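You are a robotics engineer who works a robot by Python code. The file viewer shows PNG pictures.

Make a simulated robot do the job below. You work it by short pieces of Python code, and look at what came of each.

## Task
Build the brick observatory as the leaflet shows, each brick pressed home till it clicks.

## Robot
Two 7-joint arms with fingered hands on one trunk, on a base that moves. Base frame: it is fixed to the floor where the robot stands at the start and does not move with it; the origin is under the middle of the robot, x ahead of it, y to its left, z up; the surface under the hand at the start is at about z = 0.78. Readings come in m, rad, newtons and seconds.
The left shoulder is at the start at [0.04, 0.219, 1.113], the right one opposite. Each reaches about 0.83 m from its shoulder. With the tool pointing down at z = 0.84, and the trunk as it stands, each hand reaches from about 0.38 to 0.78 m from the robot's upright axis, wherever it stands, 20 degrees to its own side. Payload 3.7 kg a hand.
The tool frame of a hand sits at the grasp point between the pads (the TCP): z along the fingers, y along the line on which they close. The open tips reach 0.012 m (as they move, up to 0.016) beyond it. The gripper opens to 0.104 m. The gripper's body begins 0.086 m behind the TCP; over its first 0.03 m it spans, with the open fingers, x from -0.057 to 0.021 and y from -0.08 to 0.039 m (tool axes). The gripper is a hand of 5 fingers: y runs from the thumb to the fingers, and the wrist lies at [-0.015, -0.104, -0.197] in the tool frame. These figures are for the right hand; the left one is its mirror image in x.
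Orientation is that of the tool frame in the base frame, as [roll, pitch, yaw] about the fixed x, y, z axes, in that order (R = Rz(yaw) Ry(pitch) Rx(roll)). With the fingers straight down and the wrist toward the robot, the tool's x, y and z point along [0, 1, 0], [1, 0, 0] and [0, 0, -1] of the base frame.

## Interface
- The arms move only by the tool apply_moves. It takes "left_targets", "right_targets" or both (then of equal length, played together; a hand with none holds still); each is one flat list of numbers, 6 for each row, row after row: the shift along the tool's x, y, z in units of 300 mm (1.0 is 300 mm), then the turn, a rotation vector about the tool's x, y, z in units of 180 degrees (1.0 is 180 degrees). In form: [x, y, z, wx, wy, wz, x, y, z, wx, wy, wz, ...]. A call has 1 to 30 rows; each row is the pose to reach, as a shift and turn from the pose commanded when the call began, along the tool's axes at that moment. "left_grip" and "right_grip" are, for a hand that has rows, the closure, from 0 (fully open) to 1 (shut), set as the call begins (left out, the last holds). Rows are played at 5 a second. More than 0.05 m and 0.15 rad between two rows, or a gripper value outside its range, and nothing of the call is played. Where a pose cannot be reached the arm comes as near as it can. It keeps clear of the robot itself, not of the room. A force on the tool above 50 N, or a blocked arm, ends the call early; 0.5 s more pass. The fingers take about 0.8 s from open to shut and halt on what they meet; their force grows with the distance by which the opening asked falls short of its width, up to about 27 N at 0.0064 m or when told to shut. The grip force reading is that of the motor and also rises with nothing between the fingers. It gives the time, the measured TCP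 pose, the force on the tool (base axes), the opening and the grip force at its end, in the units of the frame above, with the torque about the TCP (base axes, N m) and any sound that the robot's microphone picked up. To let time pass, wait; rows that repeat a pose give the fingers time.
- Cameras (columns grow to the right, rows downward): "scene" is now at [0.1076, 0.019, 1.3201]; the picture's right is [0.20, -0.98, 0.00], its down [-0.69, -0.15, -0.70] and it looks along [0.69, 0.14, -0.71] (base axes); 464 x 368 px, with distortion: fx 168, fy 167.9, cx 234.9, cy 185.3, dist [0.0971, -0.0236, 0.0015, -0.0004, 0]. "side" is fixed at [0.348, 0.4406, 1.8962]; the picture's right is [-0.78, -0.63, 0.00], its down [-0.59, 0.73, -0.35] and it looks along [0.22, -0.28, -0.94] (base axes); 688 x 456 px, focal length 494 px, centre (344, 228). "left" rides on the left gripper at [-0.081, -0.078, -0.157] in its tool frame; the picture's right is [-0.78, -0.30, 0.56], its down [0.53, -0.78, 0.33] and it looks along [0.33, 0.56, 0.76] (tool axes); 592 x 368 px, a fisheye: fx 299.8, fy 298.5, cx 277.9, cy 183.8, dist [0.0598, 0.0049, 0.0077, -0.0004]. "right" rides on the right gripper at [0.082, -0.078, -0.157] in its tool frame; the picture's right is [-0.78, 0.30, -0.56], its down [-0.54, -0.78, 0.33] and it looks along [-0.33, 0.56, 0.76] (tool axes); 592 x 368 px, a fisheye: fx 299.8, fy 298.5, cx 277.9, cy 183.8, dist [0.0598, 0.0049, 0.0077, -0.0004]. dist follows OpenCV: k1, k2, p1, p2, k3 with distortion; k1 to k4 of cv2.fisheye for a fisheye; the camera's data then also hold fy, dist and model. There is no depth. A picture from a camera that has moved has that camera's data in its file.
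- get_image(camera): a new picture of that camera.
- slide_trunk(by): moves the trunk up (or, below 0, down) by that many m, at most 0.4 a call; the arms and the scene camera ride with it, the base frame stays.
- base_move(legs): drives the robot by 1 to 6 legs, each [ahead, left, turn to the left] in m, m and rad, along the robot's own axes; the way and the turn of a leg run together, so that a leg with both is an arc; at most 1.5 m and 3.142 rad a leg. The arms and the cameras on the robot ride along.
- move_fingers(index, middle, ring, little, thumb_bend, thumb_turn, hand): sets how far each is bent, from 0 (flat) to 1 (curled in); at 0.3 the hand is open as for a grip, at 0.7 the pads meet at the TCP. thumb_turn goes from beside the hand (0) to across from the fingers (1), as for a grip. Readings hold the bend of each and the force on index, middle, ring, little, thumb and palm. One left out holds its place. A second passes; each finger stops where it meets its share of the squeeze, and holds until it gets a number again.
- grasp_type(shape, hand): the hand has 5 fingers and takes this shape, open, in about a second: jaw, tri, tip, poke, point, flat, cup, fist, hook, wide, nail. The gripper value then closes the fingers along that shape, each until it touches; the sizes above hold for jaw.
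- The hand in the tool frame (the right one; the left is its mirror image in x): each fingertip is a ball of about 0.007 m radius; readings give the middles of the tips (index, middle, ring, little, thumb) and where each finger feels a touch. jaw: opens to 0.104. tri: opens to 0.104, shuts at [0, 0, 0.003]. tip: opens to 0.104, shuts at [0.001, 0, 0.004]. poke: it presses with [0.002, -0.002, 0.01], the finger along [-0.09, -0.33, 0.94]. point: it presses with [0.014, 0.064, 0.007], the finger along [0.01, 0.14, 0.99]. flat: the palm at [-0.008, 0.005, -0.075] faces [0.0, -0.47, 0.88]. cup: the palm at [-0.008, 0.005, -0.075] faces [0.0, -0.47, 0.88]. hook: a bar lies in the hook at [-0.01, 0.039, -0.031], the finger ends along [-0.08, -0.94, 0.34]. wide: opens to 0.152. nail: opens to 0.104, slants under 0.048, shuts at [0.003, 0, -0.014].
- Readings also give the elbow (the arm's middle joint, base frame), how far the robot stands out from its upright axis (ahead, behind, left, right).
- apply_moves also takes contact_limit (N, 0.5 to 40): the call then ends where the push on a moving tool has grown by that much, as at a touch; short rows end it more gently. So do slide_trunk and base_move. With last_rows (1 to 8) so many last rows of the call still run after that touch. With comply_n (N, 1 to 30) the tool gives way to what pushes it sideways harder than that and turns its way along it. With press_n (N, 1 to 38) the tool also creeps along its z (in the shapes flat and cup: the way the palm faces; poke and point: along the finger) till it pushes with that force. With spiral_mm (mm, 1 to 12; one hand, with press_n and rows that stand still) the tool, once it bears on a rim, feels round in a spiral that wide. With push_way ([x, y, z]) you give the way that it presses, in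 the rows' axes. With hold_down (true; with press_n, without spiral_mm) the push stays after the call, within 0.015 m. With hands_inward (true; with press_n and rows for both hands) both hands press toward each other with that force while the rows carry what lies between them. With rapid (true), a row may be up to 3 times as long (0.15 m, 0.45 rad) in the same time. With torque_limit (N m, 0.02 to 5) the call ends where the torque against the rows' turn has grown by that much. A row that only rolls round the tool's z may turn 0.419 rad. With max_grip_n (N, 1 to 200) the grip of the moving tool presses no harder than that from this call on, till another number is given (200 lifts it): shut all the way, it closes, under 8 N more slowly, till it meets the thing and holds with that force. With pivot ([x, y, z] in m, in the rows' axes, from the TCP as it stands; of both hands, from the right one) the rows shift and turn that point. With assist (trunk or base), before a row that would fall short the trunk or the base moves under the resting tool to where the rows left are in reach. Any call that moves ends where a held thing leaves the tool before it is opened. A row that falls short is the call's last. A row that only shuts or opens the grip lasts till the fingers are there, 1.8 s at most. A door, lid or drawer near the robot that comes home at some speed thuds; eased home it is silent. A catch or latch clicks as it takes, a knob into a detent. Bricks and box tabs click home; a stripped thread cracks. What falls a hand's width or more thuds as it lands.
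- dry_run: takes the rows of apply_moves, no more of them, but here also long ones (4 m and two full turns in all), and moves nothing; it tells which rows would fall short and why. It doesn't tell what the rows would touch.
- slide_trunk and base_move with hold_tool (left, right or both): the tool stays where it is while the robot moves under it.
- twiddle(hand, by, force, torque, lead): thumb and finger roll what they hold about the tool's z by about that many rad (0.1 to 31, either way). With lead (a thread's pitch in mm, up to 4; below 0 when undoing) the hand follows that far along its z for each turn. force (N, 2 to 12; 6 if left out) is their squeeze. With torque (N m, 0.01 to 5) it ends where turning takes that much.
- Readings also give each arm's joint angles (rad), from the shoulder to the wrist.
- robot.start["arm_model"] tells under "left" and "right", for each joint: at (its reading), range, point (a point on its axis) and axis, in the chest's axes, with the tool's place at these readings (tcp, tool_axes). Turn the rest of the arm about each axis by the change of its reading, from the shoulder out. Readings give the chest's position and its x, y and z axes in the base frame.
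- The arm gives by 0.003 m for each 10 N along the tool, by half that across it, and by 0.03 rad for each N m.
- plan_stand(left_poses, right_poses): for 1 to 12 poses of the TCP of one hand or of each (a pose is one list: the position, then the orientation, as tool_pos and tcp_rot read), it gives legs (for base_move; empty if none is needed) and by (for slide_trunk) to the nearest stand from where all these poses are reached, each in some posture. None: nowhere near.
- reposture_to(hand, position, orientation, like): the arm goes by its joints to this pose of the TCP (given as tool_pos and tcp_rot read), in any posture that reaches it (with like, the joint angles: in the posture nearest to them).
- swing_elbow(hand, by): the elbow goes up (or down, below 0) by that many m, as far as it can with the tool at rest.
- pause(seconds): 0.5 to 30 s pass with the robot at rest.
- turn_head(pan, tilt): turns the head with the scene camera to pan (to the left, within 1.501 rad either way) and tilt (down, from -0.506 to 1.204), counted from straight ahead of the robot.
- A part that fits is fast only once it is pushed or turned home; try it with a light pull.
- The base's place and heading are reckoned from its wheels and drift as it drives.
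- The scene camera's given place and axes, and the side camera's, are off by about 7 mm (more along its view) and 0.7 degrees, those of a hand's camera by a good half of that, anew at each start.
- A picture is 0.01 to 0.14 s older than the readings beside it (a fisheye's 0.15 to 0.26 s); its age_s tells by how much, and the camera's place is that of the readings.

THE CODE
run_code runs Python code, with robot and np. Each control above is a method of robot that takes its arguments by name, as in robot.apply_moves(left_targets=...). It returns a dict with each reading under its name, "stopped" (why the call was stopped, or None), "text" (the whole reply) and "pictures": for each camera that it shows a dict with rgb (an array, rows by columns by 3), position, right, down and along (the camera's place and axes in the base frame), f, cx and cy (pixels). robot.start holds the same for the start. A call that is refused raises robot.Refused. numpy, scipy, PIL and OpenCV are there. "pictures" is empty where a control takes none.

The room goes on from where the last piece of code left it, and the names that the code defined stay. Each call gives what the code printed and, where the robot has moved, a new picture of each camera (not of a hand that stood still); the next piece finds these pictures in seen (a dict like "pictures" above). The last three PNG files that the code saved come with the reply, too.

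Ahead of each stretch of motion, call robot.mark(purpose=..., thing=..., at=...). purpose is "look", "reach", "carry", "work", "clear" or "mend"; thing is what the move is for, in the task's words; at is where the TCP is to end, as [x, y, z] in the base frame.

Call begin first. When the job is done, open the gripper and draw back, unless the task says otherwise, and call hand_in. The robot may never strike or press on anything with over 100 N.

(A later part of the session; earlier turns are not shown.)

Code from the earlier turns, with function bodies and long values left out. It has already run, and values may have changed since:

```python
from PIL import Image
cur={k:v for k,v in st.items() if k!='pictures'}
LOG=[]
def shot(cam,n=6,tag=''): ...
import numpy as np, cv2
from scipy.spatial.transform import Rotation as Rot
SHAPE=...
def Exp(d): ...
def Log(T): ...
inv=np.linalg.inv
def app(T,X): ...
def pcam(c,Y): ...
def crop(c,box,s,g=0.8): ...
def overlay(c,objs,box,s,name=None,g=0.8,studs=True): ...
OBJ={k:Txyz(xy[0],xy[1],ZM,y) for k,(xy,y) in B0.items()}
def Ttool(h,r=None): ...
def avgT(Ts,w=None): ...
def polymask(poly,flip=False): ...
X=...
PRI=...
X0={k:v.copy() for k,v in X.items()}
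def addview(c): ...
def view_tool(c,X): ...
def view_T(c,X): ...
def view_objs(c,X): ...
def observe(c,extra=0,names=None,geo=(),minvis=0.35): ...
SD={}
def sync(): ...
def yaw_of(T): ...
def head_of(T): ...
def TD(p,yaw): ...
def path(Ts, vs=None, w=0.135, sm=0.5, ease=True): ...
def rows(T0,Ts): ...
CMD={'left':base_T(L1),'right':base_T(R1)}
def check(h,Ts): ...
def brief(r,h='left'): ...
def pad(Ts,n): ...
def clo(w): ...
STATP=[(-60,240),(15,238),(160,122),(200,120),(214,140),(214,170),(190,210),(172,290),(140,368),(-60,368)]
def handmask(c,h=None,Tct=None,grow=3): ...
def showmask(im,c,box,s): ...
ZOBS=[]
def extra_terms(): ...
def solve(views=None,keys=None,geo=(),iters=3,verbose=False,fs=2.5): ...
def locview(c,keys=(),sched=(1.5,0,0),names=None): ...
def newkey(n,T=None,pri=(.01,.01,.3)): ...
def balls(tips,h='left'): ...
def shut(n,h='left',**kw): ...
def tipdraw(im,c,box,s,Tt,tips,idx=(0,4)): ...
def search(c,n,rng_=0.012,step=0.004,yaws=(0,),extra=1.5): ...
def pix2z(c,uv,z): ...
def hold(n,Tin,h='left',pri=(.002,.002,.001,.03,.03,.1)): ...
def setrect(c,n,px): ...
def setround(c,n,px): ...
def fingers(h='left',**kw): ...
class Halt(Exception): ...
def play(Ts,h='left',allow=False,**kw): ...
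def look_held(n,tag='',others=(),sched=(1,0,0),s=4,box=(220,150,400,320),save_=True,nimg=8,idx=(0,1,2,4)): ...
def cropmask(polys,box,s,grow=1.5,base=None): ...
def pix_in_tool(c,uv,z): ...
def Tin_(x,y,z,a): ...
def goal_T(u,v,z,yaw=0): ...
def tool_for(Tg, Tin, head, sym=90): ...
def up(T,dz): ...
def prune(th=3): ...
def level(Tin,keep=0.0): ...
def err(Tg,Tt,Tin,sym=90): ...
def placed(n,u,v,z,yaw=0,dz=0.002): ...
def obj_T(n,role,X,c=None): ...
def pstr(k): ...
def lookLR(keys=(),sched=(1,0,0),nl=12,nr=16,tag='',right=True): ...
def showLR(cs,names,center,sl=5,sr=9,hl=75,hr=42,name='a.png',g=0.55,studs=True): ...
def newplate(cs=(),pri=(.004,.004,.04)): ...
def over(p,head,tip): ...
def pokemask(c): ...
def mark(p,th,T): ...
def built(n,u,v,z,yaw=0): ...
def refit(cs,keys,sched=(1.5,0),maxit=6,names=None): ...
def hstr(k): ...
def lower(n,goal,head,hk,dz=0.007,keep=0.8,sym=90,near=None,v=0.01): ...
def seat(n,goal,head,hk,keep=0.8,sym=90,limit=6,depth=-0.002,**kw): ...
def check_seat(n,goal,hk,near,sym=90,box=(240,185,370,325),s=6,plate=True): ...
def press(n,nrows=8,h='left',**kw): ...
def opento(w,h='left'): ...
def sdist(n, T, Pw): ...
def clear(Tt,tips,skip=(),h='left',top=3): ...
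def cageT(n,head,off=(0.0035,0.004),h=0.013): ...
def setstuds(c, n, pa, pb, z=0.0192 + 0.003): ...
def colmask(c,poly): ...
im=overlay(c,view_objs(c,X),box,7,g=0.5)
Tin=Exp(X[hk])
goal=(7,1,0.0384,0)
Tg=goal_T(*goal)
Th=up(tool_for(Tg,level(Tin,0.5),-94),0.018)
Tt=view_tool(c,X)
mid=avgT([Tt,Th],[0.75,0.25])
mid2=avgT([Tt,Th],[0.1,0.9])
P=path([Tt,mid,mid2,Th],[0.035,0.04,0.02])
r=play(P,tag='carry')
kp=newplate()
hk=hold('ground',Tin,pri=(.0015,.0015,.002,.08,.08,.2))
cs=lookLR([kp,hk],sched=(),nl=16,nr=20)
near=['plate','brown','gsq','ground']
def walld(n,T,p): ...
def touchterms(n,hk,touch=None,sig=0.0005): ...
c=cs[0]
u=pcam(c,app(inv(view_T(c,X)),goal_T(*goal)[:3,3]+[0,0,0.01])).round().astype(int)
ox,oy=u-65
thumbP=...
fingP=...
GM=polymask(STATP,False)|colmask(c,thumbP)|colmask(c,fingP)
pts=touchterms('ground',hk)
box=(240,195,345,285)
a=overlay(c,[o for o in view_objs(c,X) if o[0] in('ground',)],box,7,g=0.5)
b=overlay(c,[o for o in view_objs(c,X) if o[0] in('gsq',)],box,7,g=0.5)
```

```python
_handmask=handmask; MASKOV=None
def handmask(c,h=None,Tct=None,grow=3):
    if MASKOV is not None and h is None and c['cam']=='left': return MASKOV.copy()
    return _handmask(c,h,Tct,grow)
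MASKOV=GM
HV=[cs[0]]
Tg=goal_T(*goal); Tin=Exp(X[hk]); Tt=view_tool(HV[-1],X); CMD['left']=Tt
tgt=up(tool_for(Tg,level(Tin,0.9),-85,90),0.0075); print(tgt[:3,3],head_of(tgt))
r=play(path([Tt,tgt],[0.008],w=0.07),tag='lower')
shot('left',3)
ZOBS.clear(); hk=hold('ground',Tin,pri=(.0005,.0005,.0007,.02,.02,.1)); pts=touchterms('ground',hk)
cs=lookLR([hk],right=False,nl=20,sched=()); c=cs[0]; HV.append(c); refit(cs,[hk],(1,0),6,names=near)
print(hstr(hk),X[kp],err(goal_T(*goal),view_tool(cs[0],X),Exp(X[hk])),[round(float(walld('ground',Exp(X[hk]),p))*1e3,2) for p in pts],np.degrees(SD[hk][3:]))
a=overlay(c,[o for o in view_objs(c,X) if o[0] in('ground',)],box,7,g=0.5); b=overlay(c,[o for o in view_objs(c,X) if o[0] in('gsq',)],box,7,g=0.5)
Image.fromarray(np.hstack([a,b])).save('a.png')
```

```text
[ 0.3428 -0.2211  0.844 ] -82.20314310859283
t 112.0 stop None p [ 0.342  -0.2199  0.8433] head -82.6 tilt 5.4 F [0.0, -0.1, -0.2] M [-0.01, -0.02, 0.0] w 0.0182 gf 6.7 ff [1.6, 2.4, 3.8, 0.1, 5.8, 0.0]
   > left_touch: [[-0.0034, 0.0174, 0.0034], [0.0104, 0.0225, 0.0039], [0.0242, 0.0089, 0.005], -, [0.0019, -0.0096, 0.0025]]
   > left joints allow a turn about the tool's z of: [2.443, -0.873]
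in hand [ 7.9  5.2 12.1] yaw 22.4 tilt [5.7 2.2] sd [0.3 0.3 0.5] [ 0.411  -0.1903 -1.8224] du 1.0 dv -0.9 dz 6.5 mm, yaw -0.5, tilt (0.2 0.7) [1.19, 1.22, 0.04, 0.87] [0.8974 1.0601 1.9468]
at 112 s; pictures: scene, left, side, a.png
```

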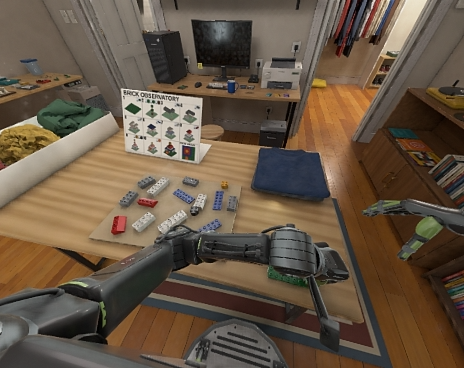

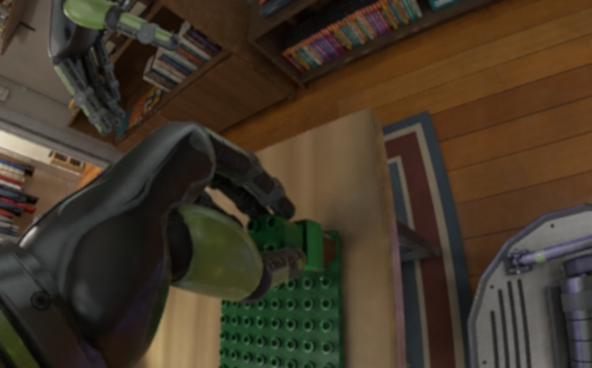

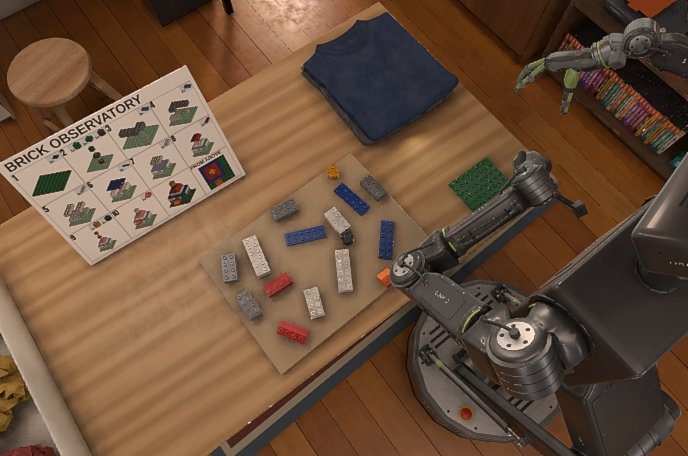

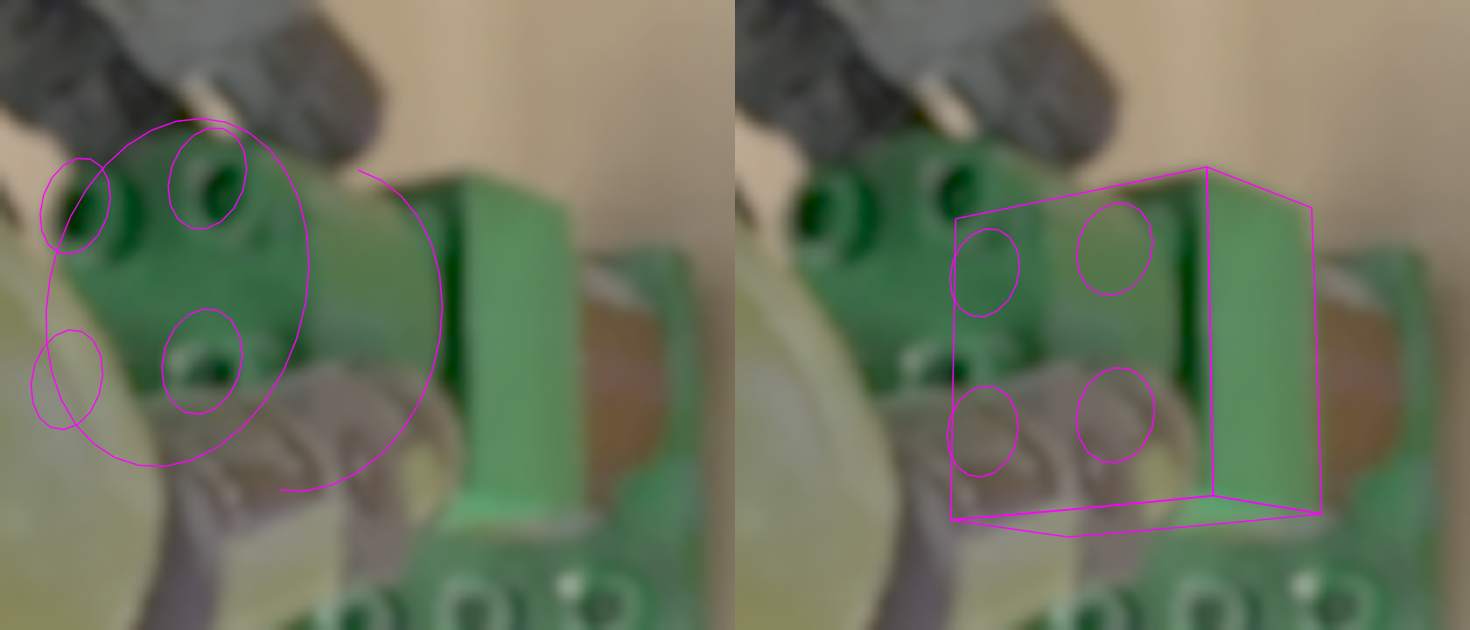

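```python
PRI[hk]=[.002,.002,.002,.1,.1,.2]; ZOBS.clear(); pts=touchterms('ground',hk,sig=0.0008)
refit(cs,[hk],(1,0.5,0),8,names=near)
print(hstr(hk),X[kp],err(goal_T(*goal),view_tool(cs[0],X),Exp(X[hk])),[round(float(walld('ground',Exp(X[hk]),p))*1e3,2) for p in pts],np.degrees(SD[hk][3:]),X['v_%d'%c['id']])
print({n:(round(o['chi'],2),round(o['vis'],2)) for n,o in c['obs'].items()})
a=overlay(c,[o for o in view_objs(c,X) if o[0] in('ground',)],box,7,g=0.5); b=crop(c,box,7,0.5)
Image.fromarray(np.hstack([a,b])).save('a.png')
```

```text
in hand [ 8.4  5.8 12.7] yaw 24.8 tilt [ 3.8 -2.6] sd [0.5 0.5 0.7] [ 0.411  -0.1903 -1.8224] du 1.4 dv -0.2 dz 6.0 mm, yaw -3.0, tilt (-3.5 -2.8) [1.41, 1.32, -0.16, 0.8] [1.3033 1.7656 2.12  ] [ 0.0003  0.0006 -0.0003 -0.0001  0.0006  0.001 ]
{'gsq': (np.float64(0.94), 0.72), 'brown': (np.float64(0.72), 1.0), 'ground': (np.float64(0.55), 0.6), 'plate': (np.float64(0.65), 0.78)}
at 112 s; pictures: a.png
```

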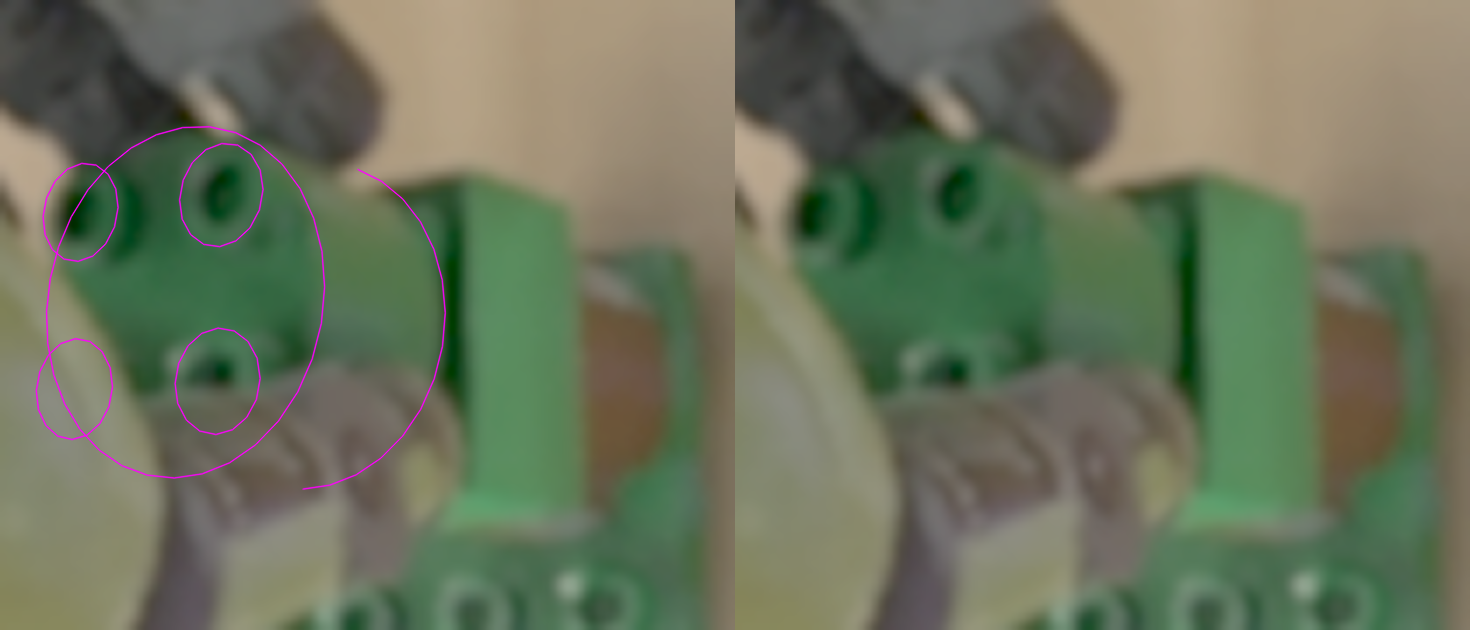

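```python
X[hk][:]=Log(avgT([Exp(X[hk]),Tin],[0.7,0.3])); print(hstr(hk))
mark('work','green round brick',tool_for(goal_T(*goal),Exp(X[hk]),-82))
r=seat('ground',goal,-82,hk,keep=0.8,limit=5,depth=-0.0005)
shot('left',3)
ZOBS.clear(); hk=hold('ground',Exp(X[hk]),pri=(.0015,.0015,.003,.08,.08,.1)); pts=touchterms('ground',hk,sig=0.0008); kp=newplate(pri=(.002,.002,.02))
cs=lookLR([hk],right=False,nl=20,sched=()); c=cs[0]; HV.append(c); refit(cs,[hk,kp],(1,0.5,0),6,names=near)
print(hstr(hk),X[kp],err(goal_T(*goal),view_tool(cs[0],X),Exp(X[hk])))
a=overlay(c,[o for o in view_objs(c,X) if o[0] in('ground',)],box,7,g=0.5); b=crop(c,box,7,0.5)
Image.fromarray(np.hstack([a,b])).save('a.png')
```

```text
in hand [ 8.3  5.5 12.6] yaw 24.1 tilt [ 4.4 -1.2] sd [0.5 0.5 0.7]
t 113.3 stop None p [ 0.3445 -0.2197  0.8408] head -80.4 tilt 3.9 F [0.5, -0.6, 4.4] M [-0.03, -0.02, 0.01] w 0.0171 gf 12.1 ff [4.4, 5.3, 6.4, 0.0, 8.1, 0.0]
   > left_touch: [[-0.0027, 0.0151, 0.0042], [0.0102, 0.0204, 0.0059], [0.0241, 0.0087, 0.0066], -, [0.0031, -0.0101, 0.0028]]
   > left joints allow a turn about the tool's z of: [2.269, -0.698]
[[-0.0027, 0.0151, 0.0042], [0.0102, 0.0204, 0.0059], [0.0241, 0.0087, 0.0066], None, [0.0031, -0.0101, 0.0028]]
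in hand [ 8.8  4.8 10.3] yaw 25.5 tilt [ 5.1 -1.5] sd [0.4 0.5 0.8] [ 0.4111 -0.1901 -1.8231] du -2.0 dv 0.6 dz 5.3 mm, yaw -1.4, tilt (-1.3 0.7)
at 113 s; pictures: scene, side, a.png
```

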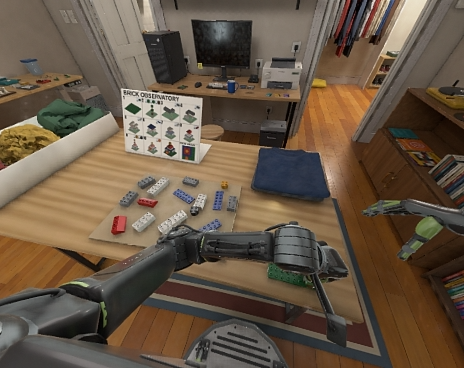

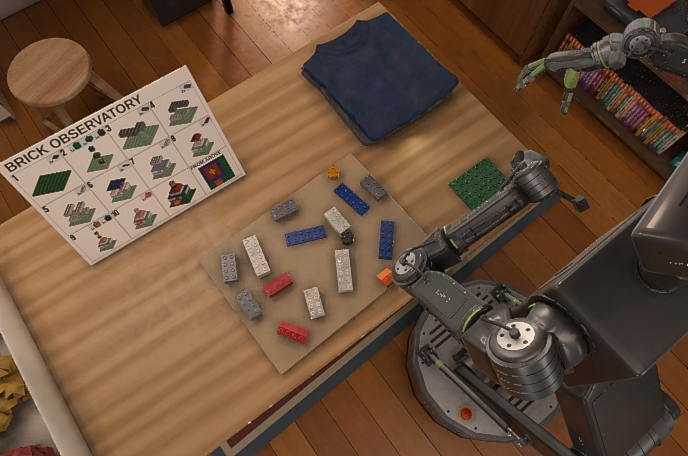

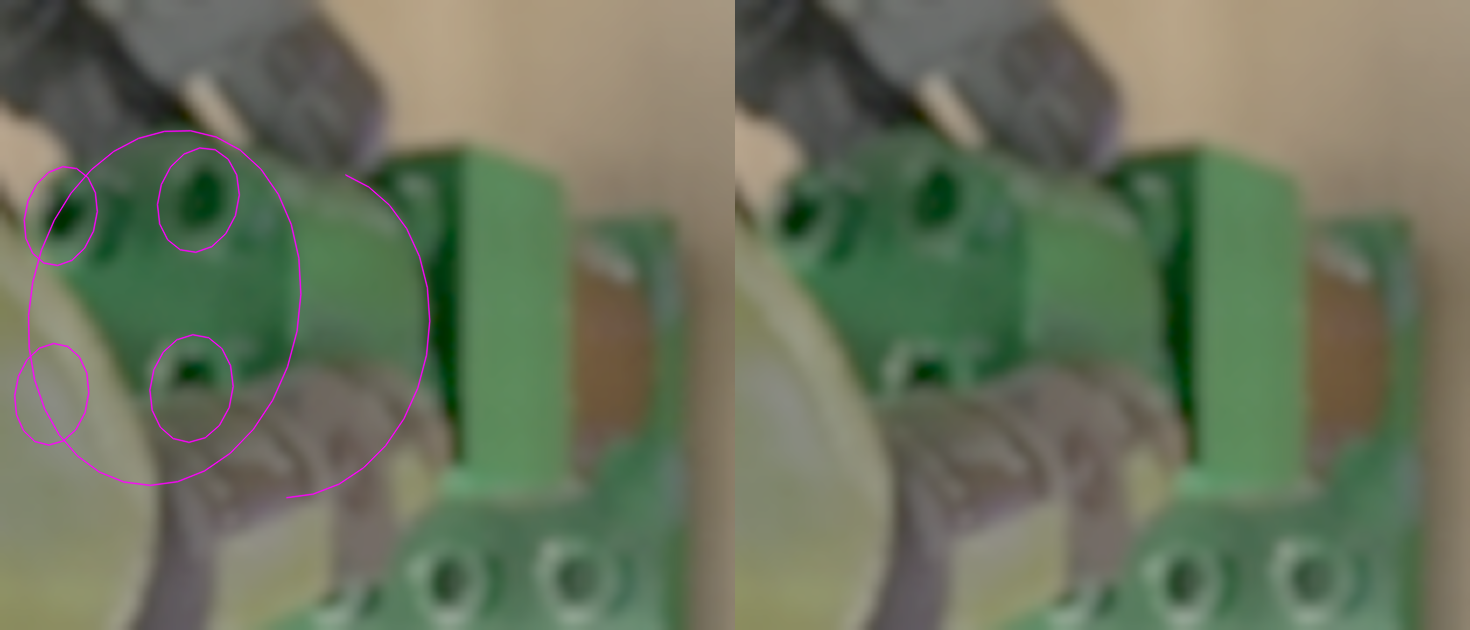

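```python
def nudge(steps,h='left',**kw):
    # steps: (du,dv,dz[,yaw]) in plate axes, from the commanded pose
    T0=Ttool(h); CMD[h]=T0; Rp=OBJ['plate'][:3,:3]; Ts=[]
    for s_ in steps:
        T=T0.copy(); T[:3,3]+=Rp@np.array(s_[:3])*1e-3
        if len(s_)>3: T[:3,:3]=Rot.from_euler('z',s_[3],degrees=True).as_matrix()@T[:3,:3]
        Ts.append(T)
    r=play(Ts,h,allow=True,tag='nudge',**kw); print(r.get(h+'_touch')); return r
def relook(n,hk,goal,near,box=(240,195,345,285),s=7,sym=90,pri=(.0015,.0015,.003,.08,.08,.1),touch=True):
    shot('left',2)
    ZOBS.clear(); hk=hold(n,Exp(X[hk]),pri=pri); kp=newplate(pri=(.002,.002,.02))
    if touch: touchterms(n,hk,sig=0.0008)
    cs=lookLR([hk],right=False,nl=16,sched=()); c=cs[0]; HV.append(c); refit(cs,[hk,kp],(1,0.5,0),6,names=near); ZOBS.clear()
    print(hstr(hk),X[kp],err(goal_T(*goal),view_tool(c,X),Exp(X[hk]),sym))
    a=overlay(c,[o for o in view_objs(c,X) if o[0] in(n,)],box,s,g=0.5); b=crop(c,box,s,0.5)
    Image.fromarray(np.hstack([a,b])).save('a.png'); return hk
r=nudge([(0.3,-0.1,1.8),(1.2,-0.5,1.8),(1.9,-0.8,1.5),(1.9,-0.8,0.5)])
hk=relook('ground',hk,goal,near)
```

```text
t 114.4 stop None p [ 0.3441 -0.22    0.8404] head -80.5 tilt 4.0 F [1.3, -1.4, 5.9] M [-0.08, -0.01, 0.0] w 0.0195 gf 12.4 ff [0.6, 8.0, 7.3, 0.0, 9.3, 0.1]
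   > left_touch: [[-0.0029, 0.0159, 0.0035], [0.0093, 0.0193, 0.0079], [0.023, 0.0027, 0.004], -, [-0.0008, -0.0104, 0.0032]]
   > left joints allow a turn about the tool's z of: [2.269, -0.698]
[[-0.0029, 0.0159, 0.0035], [0.0093, 0.0193, 0.0079], [0.023, 0.0027, 0.004], None, [-0.0008, -0.0104, 0.0032]]
in hand [7.3 3.5 8.4] yaw 23.9 tilt [ 4.4 -2.3] sd [0.5 0.5 1. ] [ 0.411  -0.19   -1.8245] du -1.8 dv -1.1 dz 6.9 mm, yaw 0.2, tilt (-1.9 -0.3)
at 114 s; pictures: scene, side, a.png
```

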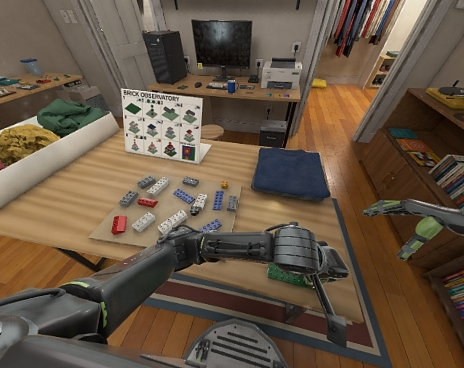

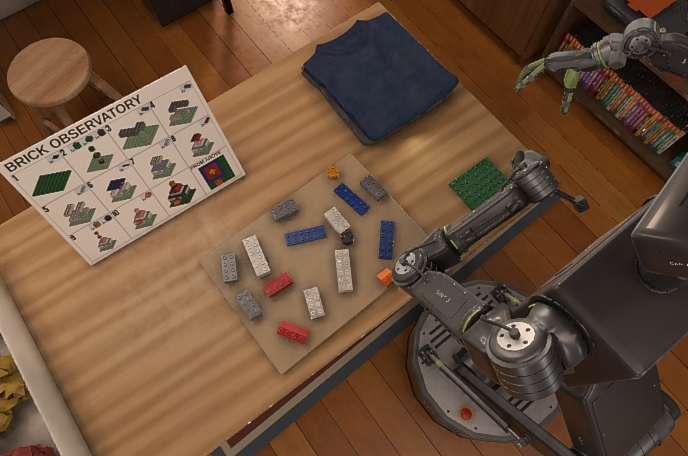

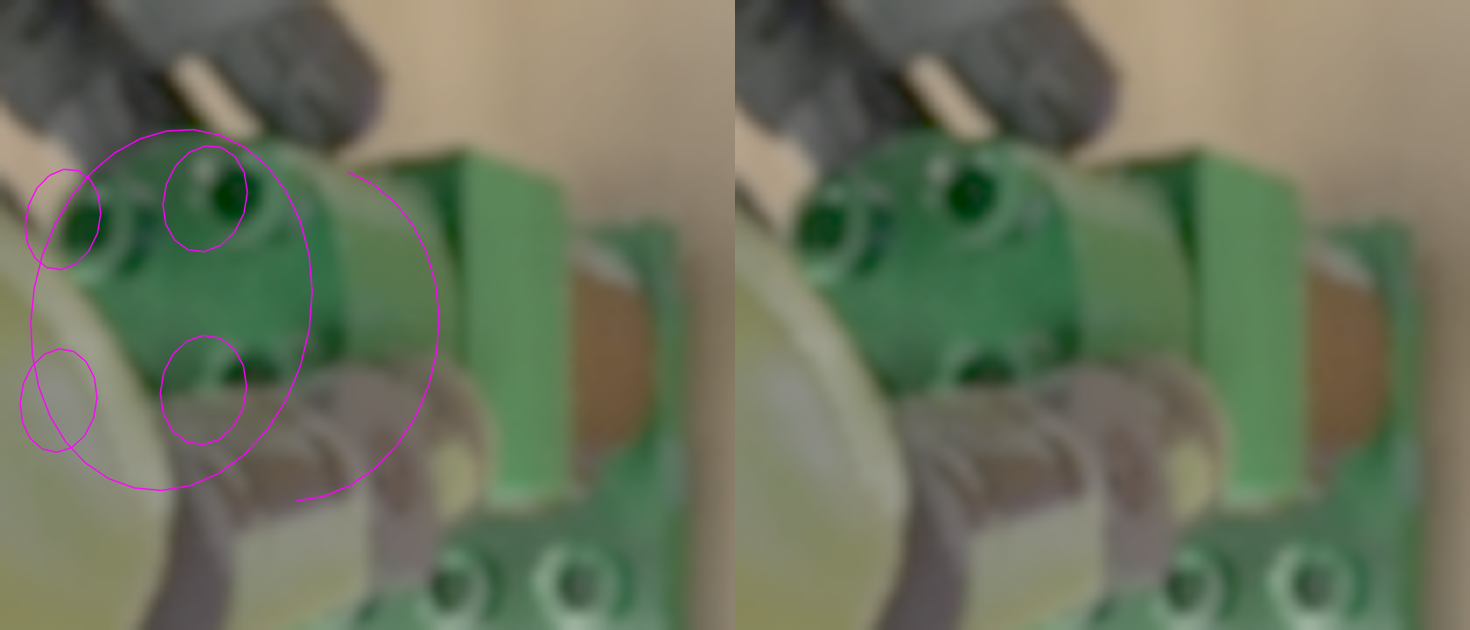

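```python
c=HV[-1]
def P7(pts,box=box,s=7): return [(box[0]+x/s-.5,box[1]+y/s-.5) for x,y in pts]
thumbP=P7([(-300,0),(0,170),(70,260),(130,340),(165,388),(290,378),(350,355),(430,345),(480,375),(505,440),(490,510),(440,600),(330,640),(200,740),(-300,800)])
fingP=P7([(-300,-100),(330,-100),(395,80),(370,140),(320,158),(270,135),(200,122),(130,150),(85,185),(55,215),(0,170),(-300,0)])
GM=polymask(STATP,False)|colmask(c,thumbP)|colmask(c,fingP); c['mask']=GM.copy(); MASKOV=GM
def multistart(c,n,hk,near,N=12,sd=(.002,.002,.002,.12,.12,.1),x0=None):
    x0=X[hk].copy() if x0 is None else x0; res=[]; rng=np.random.default_rng(0); kv='v_%d'%c['id']
    for i in range(N):
        X[hk][:]=Log(Exp(x0)@Exp(rng.normal(size=6)*sd*(i>0)))
        for ex in (1.5,1,0.5,0,0): observe(c,ex,minvis=0.15,names=[n]); solve([c],[hk],iters=2)
        o=c['obs'].get(n)
        if o: res.append((o['cost'],X[hk].copy()))
    res.sort(key=lambda t:t[0])
    for cst,x in res[:4]: X[hk][:]=x; print('%.3f'%cst,hstr(hk))
    X[hk][:]=res[0][1]
PRI[hk]=[.003,.003,.003,.2,.2,.3]; ZOBS.clear(); pts=touchterms('ground',hk,sig=0.0008)
multistart(c,'ground',hk,near,x0=Log(Tin_(0.0073,0.004,0.0105,24)))
refit([c],[hk],(0,),4,names=near); print(hstr(hk),err(goal_T(*goal),view_tool(c,X),Exp(X[hk])),[round(float(walld('ground',Exp(X[hk]),p))*1e3,2) for p in pts])
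a=overlay(c,[o for o in view_objs(c,X) if o[0] in('ground',)],box,7,g=0.5); b=crop(c,box,7,0.5)
Image.fromarray(np.hstack([a,b])).save('a.png')
print((np.array(cur['left_fingertips'])*1e3).round(1).tolist(),cur['left_bend'])
```

```text
0.524 in hand [ 7.   4.  11.5] yaw 19.3 tilt [ 2.  -4.4] sd [0.7 0.6 1.3]
0.529 in hand [ 6.9  4.1 11.5] yaw 19.6 tilt [ 2.  -4.3] sd [0.7 0.6 1.3]
0.571 in hand [10.7 -9.1  7.8] yaw -25.1 tilt [ 0.9 49.3] sd [0.7 0.6 1.3]
0.603 in hand [7.1 3.7 5.9] yaw 22.7 tilt [ 6.2 -0.6] sd [0.7 0.6 1.3]
in hand [ 7.   4.1 11.6] yaw 18.7 tilt [ 1.8 -4.4] sd [0.4 0.5 0.8] du -1.3 dv -1.0 dz 3.7 mm, yaw 5.3, tilt (-2.7 -3.5) [0.23, -0.18, -0.06, 0.2]
[[-6.3, 20.7, 4.0], [10.7, 20.4, 3.4], [26.1, 4.7, -2.7], [36.1, -8.1, -62.2], [-2.0, -13.2, 4.2]] [0.59, 0.6, 0.71, 0.96, 0.67, 1.0]
at 114 s; pictures: a.png
```

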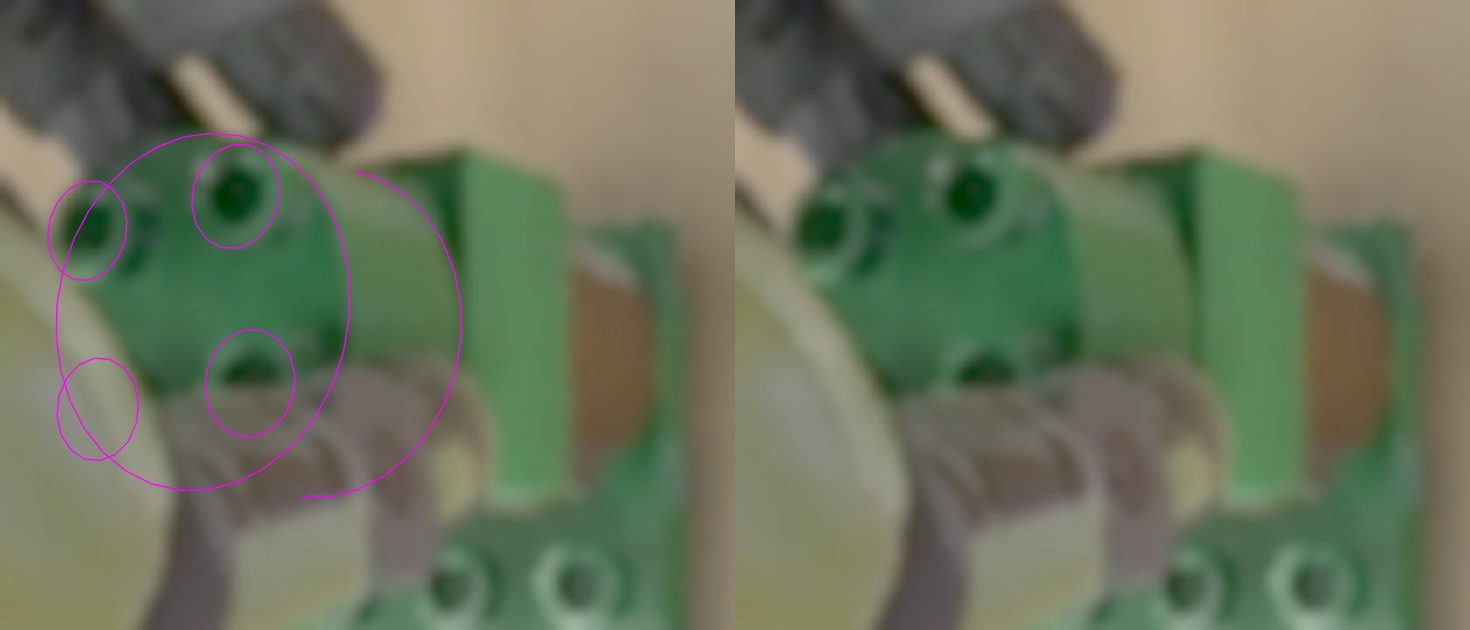

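```python
way=[float(x) for x in Ttool('left')[:3,:3].T@[0,0,-1]]
r=nudge([(0.4,0.4,0,-1.2),(0.9,0.8,0,-2.6),(1.3,1.0,0,-3.8),(1.3,1.0,0,-3.8)],press_n=7,push_way=way,max_grip_n=14)
hk=relook('ground',hk,goal,near)
c=HV[-1]; PRI[hk]=[.003,.003,.003,.2,.2,.3]; ZOBS.clear(); pts=touchterms('ground',hk,sig=0.0008)
multistart(c,'ground',hk,near,N=8,sd=(.001,.001,.002,.06,.06,.1))
refit([c],[hk],(0,),4,names=near); print(hstr(hk),err(goal_T(*goal),view_tool(c,X),Exp(X[hk])),[round(float(walld('ground',Exp(X[hk]),p))*1e3,2) for p in pts])
a=overlay(c,[o for o in view_objs(c,X) if o[0] in('ground',)],box,7,g=0.5); b=crop(c,box,7,0.5)
Image.fromarray(np.hstack([a,b])).save('a.png')
print((np.array(cur['left_fingertips'])*1e3).round(1).tolist(),cur['left_bend'])
```

```text
t 115.7 stop None p [ 0.3438 -0.2201  0.8368] head -83.8 tilt 3.9 F [-0.3, 1.6, 3.9] M [-0.01, -0.05, -0.05] w 0.0174 gf 6.6 ff [0.9, 1.7, 3.6, 0.0, 6.7, 0.0]
   > left_touch: [[-0.0029, 0.016, 0.004], [0.0105, 0.0212, 0.0033], [0.0245, 0.0107, 0.0017], -, [0.0022, -0.009, 0.003]]
   > left joints allow a turn about the tool's z of: [2.094, -0.873]
[[-0.0029, 0.016, 0.004], [0.0105, 0.0212, 0.0033], [0.0245, 0.0107, 0.0017], None, [0.0022, -0.009, 0.003]]
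in hand [9.  5.6 9.3] yaw 22.0 tilt [ 3.7 -3.9] sd [0.4 0.5 0.9] [ 0.414  -0.1925 -1.8816] du 0.8 dv 0.4 dz 2.8 mm, yaw 2.0, tilt (-2.9 -1.4)
0.532 in hand [9.2 5.6 9.8] yaw 23.4 tilt [ 3.9 -3.1] sd [0.6 0.5 1. ]
0.538 in hand [9.2 5.6 9.8] yaw 23.2 tilt [ 4.3 -3.1] sd [0.6 0.5 1. ]
0.544 in hand [9.1 5.7 9.6] yaw 23.1 tilt [ 4.4 -3.8] sd [0.6 0.5 1. ]
0.545 in hand [9.  5.6 9.5] yaw 22.7 tilt [ 4.6 -3.5] sd [0.6 0.5 1. ]
in hand [ 9.3  5.7 10. ] yaw 23.5 tilt [ 4.1 -3.1] sd [0.4 0.5 0.9] du 0.7 dv 0.8 dz 2.1 mm, yaw 0.6, tilt (-2.3 -0.7) [0.64, 0.11, -0.18, 0.35]
[[-7.4, 20.5, 4.2], [11.7, 23.7, 3.7], [28.7, 12.2, 1.4], [36.1, -8.1, -62.2], [1.2, -10.9, 3.4]] [0.6, 0.57, 0.65, 0.96, 0.67, 1.0]
at 116 s; pictures: scene, left, side, a.png
```

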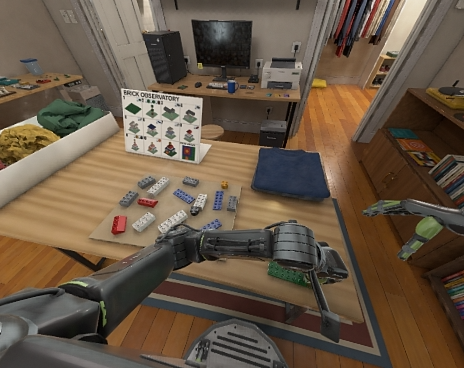

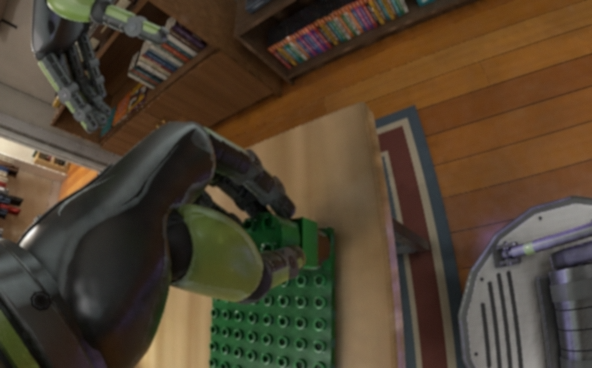

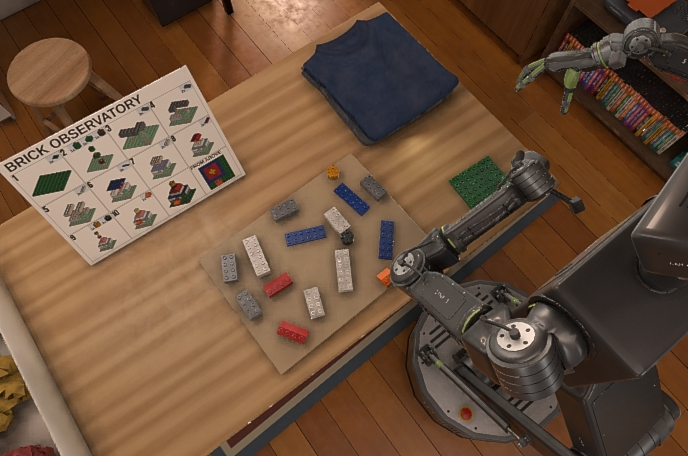

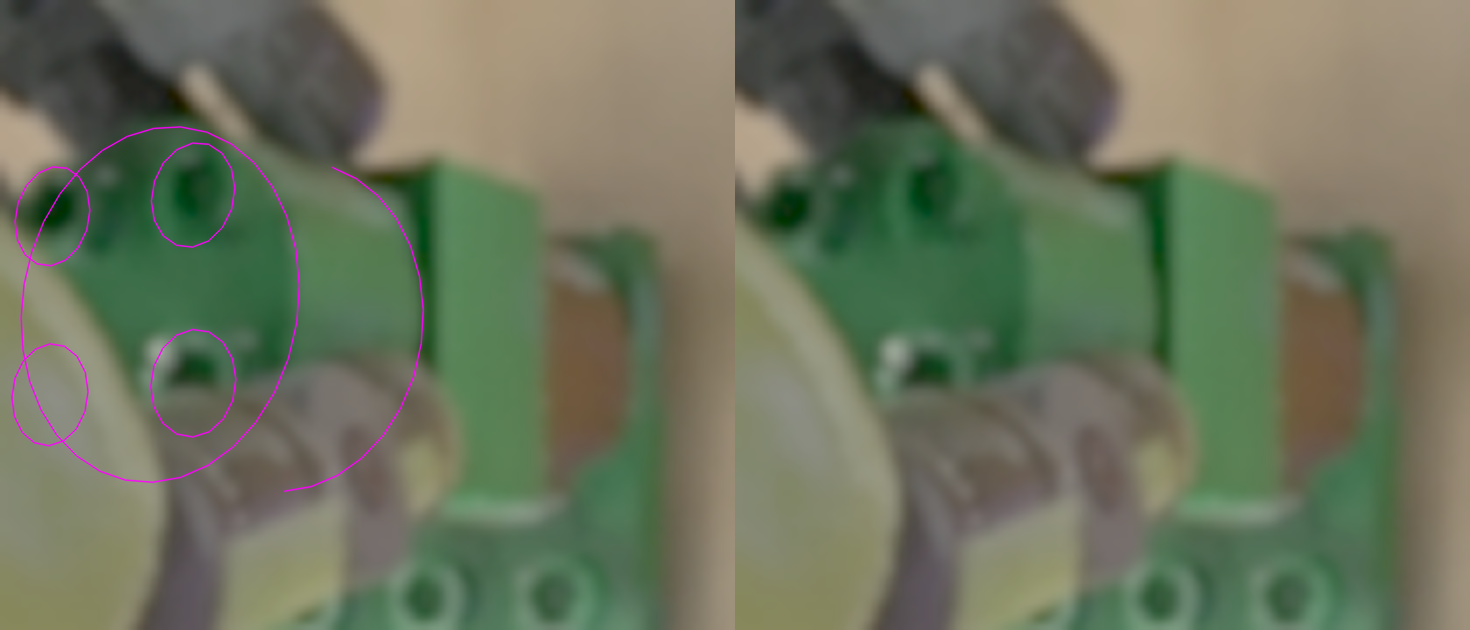

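```python
for i,(tag,d) in enumerate(LOG):
    if 'left_tool_pos' in d or 'left_wrist_force' in d:
        if 60<d['time']<88:
            T=Ttool('left',d); print(i,tag,d['time'],T[:3,3],'%.0f'%head_of(T),'%.1f'%np.degrees(np.arccos(-T[2,2])),d['left_wrist_force'],d['stopped'],(np.array(d['left_fingertips'])[[0,4]]*1e3).round(0).tolist(),d['left_finger forces'],[l for l in d['text'].split('\n') if 'heard' in l])
```

```text
40 press 60.8 [ 0.3534 -0.2236  0.8181] -90 0.7 [1.0, -0.3, 7.3] stopped in row 5 (left hand): the force on the tool changed by as much as was asked; the commanded pose now lies on the row's line, as far along as the tool got [[-0.0, 6.0, 4.0], [-6.0, -4.0, -41.0]] [6.5, 0.0, 0.0, 0.1, 0.0, 0.1] ['heard: click']
41 rise 62.2 [ 0.37   -0.2024  0.866 ] -88 0.1 [0.3, 0.2, 0.3] None [[-2.0, -0.0, 3.0], [-6.0, -4.0, -41.0]] [0.1, 0.0, 0.0, 0.0, 0.1, 0.0] []
42  63.1 [ 0.3696 -0.2024  0.866 ] -88 0.2 [1.1, -0.3, -0.3] None [[-8.0, 56.0, 4.0], [-0.0, -57.0, 2.0]] [0.0, 0.0, 0.0, 0.0, 0.0, 0.0] []
43 hover gsq 66.7 [0.6157 0.2595 0.8465] -71 0.2 [0.4, -0.5, -0.6] None [[-8.0, 29.0, 4.0], [0.0, -29.0, 2.0]] [0.0, 0.0, 0.0, 0.0, 0.1, 0.1] []
44 down 68.3 [0.618  0.2544 0.8043] -71 0.3 [0.7, -0.5, -0.9] None [[-8.0, 29.0, 4.0], [0.0, -29.0, 2.0]] [0.0, 0.1, 0.0, 0.0, 0.0, 0.0] []
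45 shut 69.4 [0.6187 0.2529 0.8087] -71 0.5 [1.1, -2.8, 6.1] None [[-9.0, 16.0, 4.0], [-0.0, -22.0, 4.0]] [0.1, 0.1, 0.0, 0.0, 0.0, 0.1] []
46 lift 71.1 [0.618  0.2531 0.84  ] -71 0.4 [0.4, 0.1, -0.4] None [[-9.0, 15.0, 4.0], [0.0, -21.0, 4.0]] [5.3, 6.2, 0.0, 0.1, 11.7, 0.0] []
47 carry 75.0 [ 0.3501 -0.2291  0.8428] -104 0.2 [0.0, -0.1, 0.3] None [[-9.0, 15.0, 4.0], [-1.0, -20.0, 5.0]] [5.2, 6.5, 0.0, 0.1, 11.7, 0.0] []
48 lower 76.0 [ 0.3507 -0.2271  0.8334] -105 3.0 [0.4, 0.0, -0.8] None [[-9.0, 15.0, 4.0], [0.0, -20.0, 4.0]] [4.7, 7.2, 0.0, 0.0, 12.1, 0.0] []
49 seat 77.6 [ 0.3516 -0.227   0.8276] -105 2.6 [-0.1, -0.1, 1.1] stopped in row 5 (left hand): the force on the tool changed by as much as was asked; the commanded pose now lies on the row's line, as far along as the tool got [[-8.0, 15.0, 5.0], [0.0, -20.0, 4.0]] [4.9, 7.6, 0.1, 0.0, 12.2, 0.0] []
50 press 79.5 [ 0.351  -0.2281  0.805 ] -105 2.6 [-1.1, 0.4, 7.3] None [[-9.0, 16.0, 5.0], [0.0, -20.0, 4.0]] [5.8, 6.3, 0.0, 0.0, 12.6, 0.1] ['heard: click']
51 open 81.7 [ 0.3513 -0.2278  0.8054] -105 2.2 [0.1, -1.0, -0.5] None [[-9.0, 28.0, 4.0], [0.0, -28.0, 3.0]] [0.0, 0.0, 0.1, 0.0, 0.1, 0.1] []
52 rise 83.3 [ 0.3626 -0.2182  0.8663] -103 0.6 [-0.1, 0.9, 0.2] None [[-9.0, 28.0, 4.0], [0.0, -28.0, 3.0]] [0.1, 0.1, 0.0, 0.0, 0.0, 0.0] []
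53 fingers 84.6 [ 0.3624 -0.2184  0.8659] -103 0.5 [-0.1, -0.1, -0.8] None [[-6.0, 23.0, 4.0], [0.0, -30.0, 2.0]] [0.1, 0.0, 0.0, 0.1, 0.0, 0.0] []
at 116 s; pictures: none, as the robot has not moved
```

```python
for i,(tag,d) in enumerate(LOG):
    if 32<=i<=40:
        T=Ttool('left',d); print(i,tag,d['time'],T[:3,3],'%.0f'%head_of(T),'%.1f'%np.degrees(np.arccos(-T[2,2])),d['left_wrist_force'],(d['stopped'] or '')[:30],(np.array(d['left_fingertips'])[[0,1,4]]*1e3).round(0).tolist(),d['left_finger forces'],d.get('left_touch'),[l for l in d['text'].split('\n') if 'heard' in l])
```

```text
32 carry 48.9 [ 0.3364 -0.2263  0.8322] -100 0.1 [-0.3, 0.9, 0.1]  [[-6.0, 9.0, 4.0], [10.0, 16.0, 3.0], [1.0, -19.0, 4.0]] [0.1, 1.6, 2.2, 0.0, 3.7, 0.0] [None, [0.01, 0.0129, 0.0026], [0.0236, 0.0073, 0.0077], None, [0.0018, -0.0157, 0.0044]] []
33 lower 50.1 [ 0.3343 -0.2273  0.8047] -100 0.1 [0.4, -0.3, 1.3]  [[-6.0, 9.0, 4.0], [10.0, 16.0, 3.0], [1.0, -19.0, 4.0]] [0.1, 1.6, 3.0, 0.0, 4.1, 0.0] [None, [0.01, 0.0135, 0.0031], [0.0233, 0.0075, 0.0069], None, [0.0019, -0.0157, 0.0038]] []
34 seat 51.6 [ 0.3331 -0.2251  0.801 ] -99 0.2 [0.1, 0.6, 2.7]  [[-6.0, 9.0, 4.0], [10.0, 15.0, 2.0], [1.0, -19.0, 4.0]] [0.1, 1.8, 1.9, 0.0, 4.2, 0.0] [None, [0.0106, 0.0122, 0.0032], [0.0246, 0.0059, 0.0004], None, [0.0035, -0.0157, 0.0049]] []
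35 fingers 52.9 [ 0.3332 -0.2254  0.798 ] -99 0.2 [0.5, 0.6, -1.2]  [[-6.0, 16.0, 4.0], [11.0, 26.0, 4.0], [1.0, -33.0, 3.0]] [0.0, 0.0, 0.0, 0.0, 0.2, 0.0] None []
36 rise 54.7 [ 0.3471 -0.2237  0.8401] -90 0.2 [0.2, -0.1, 0.7]  [[-6.0, 20.0, 4.0], [11.0, 26.0, 4.0], [-0.0, -29.0, 3.0]] [0.0, 0.1, 0.1, 0.0, 0.1, 0.0] None []
37  56.3 [ 0.3471 -0.2236  0.8401] -90 0.3 [-0.5, 1.3, 0.2]  [[-2.0, 4.0, 5.0], [9.0, -4.0, -45.0], [-13.0, 1.0, -37.0]] [0.0, 0.0, 0.0, 0.0, 0.0, 0.1] None []
38 to press 57.4 [ 0.3547 -0.2158  0.8258] -90 0.2 [-0.5, 0.1, -0.4]  [[-2.0, 1.0, 3.0], [9.0, -4.0, -47.0], [-6.0, -4.0, -41.0]] [0.0, 0.1, 0.0, 0.0, 0.1, 0.0] None []
39 press 59.1 [ 0.353  -0.2191  0.8155] -90 0.2 [1.0, -0.5, 14.9]  [[-3.0, -3.0, 2.0], [9.0, -4.0, -47.0], [-6.0, -4.0, -41.0]] [15.3, 0.0, 0.0, 0.0, 0.0, 0.0] [[-0.0049, 0.0002, 0.0097], None, None, None, None] []
40 press 60.8 [ 0.3534 -0.2236  0.8181] -90 0.7 [1.0, -0.3, 7.3] stopped in row 5 (left hand):  [[-0.0, 6.0, 4.0], [9.0, -4.0, -47.0], [-6.0, -4.0, -41.0]] [6.5, 0.0, 0.0, 0.1, 0.0, 0.1] [[-0.0035, 0.0083, 0.0119], None, None, None, None] ['heard: click']
at 116 s; pictures: none, as the robot has not moved
```

```python
MASKOV=None; ZOBS.clear()
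Tt=view_tool(HV[-1],X); Tg=goal_T(*goal); hu=yaw_of(OBJ['plate']); print(hu)
mark('clear','green round brick',up(Tt,0.036))
r=fingers(index=0.54,middle=0.52,ring=0.60,thumb_bend=0.60)
Tt=Ttool('left')@Exp(X['v_%d'%HV[-1]['id']]); CMD['left']=Tt
kq=placed('ground',*goal,dz=0.0025)
ztop=Tg[2,3]+0.0025+0.0192+0.0045
Tp=TD(np.r_[Tg[:2,3],ztop+0.0124+0.007],hu+8)
T1=up(Tt,0.028)
r=play(path([Tt,T1,Tp],[0.016,0.012],sm=0.25),tag='rise',allow=True)
shot('left',2)
kp=newplate(); cs=lookLR([kp,kq],sched=(),nl=16); refit(cs,[kp,kq],(1,0.5,0),6,names=near); print(pstr(kq),X[kp])
showLR(cs,['ground','gsq'],Tg[:3,3]+[0,0,0.01],sl=6,sr=10,hl=65,hr=39)
```

```text
-107.80882762151597
t 117.0 stop None p [ 0.3429 -0.2195  0.8346] head -83.8 tilt 3.8 F [0.3, 0.3, -0.6] M [-0.01, 0.02, -0.02] w 0.0346 gf 0.2 ff [0.0, 0.0, 0.0, 0.0, 0.1, 0.0]
   > left_mean force: [-0.13, 0.2, 0.89]
   > right_mean force: [-0.04, 0.29, 0.03]
[[-6.5, 28.5, 3.9], [11.2, 29.6, 4.2], [27.7, 20.2, 1.0], [36.1, -8.1, -62.2], [3.0, -21.2, 3.2]] [0.54, 0.52, 0.6, 0.96, 0.61, 1.0]
t 118.6 stop None p [ 0.3545 -0.2247  0.8717] head -100.3 tilt 0.3 F [-0.9, 0.1, -1.1] M [-0.02, -0.01, 0.0] w 0.0346 gf 0.1 ff [0.1, 0.1, 0.0, 0.1, 0.1, 0.1]
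   > left joints allow a turn about the tool's z of: [1.92, -1.047]
du -0.1 dv 0.0 dz 3.0 mm tilt (1.1 0.7) yaw -0.1 sd [0.5 0.5 0.8 0.9 0.8 0.7] [ 0.4127 -0.1956 -1.8862]
at 119 s; pictures: scene, left, side, a.png
```

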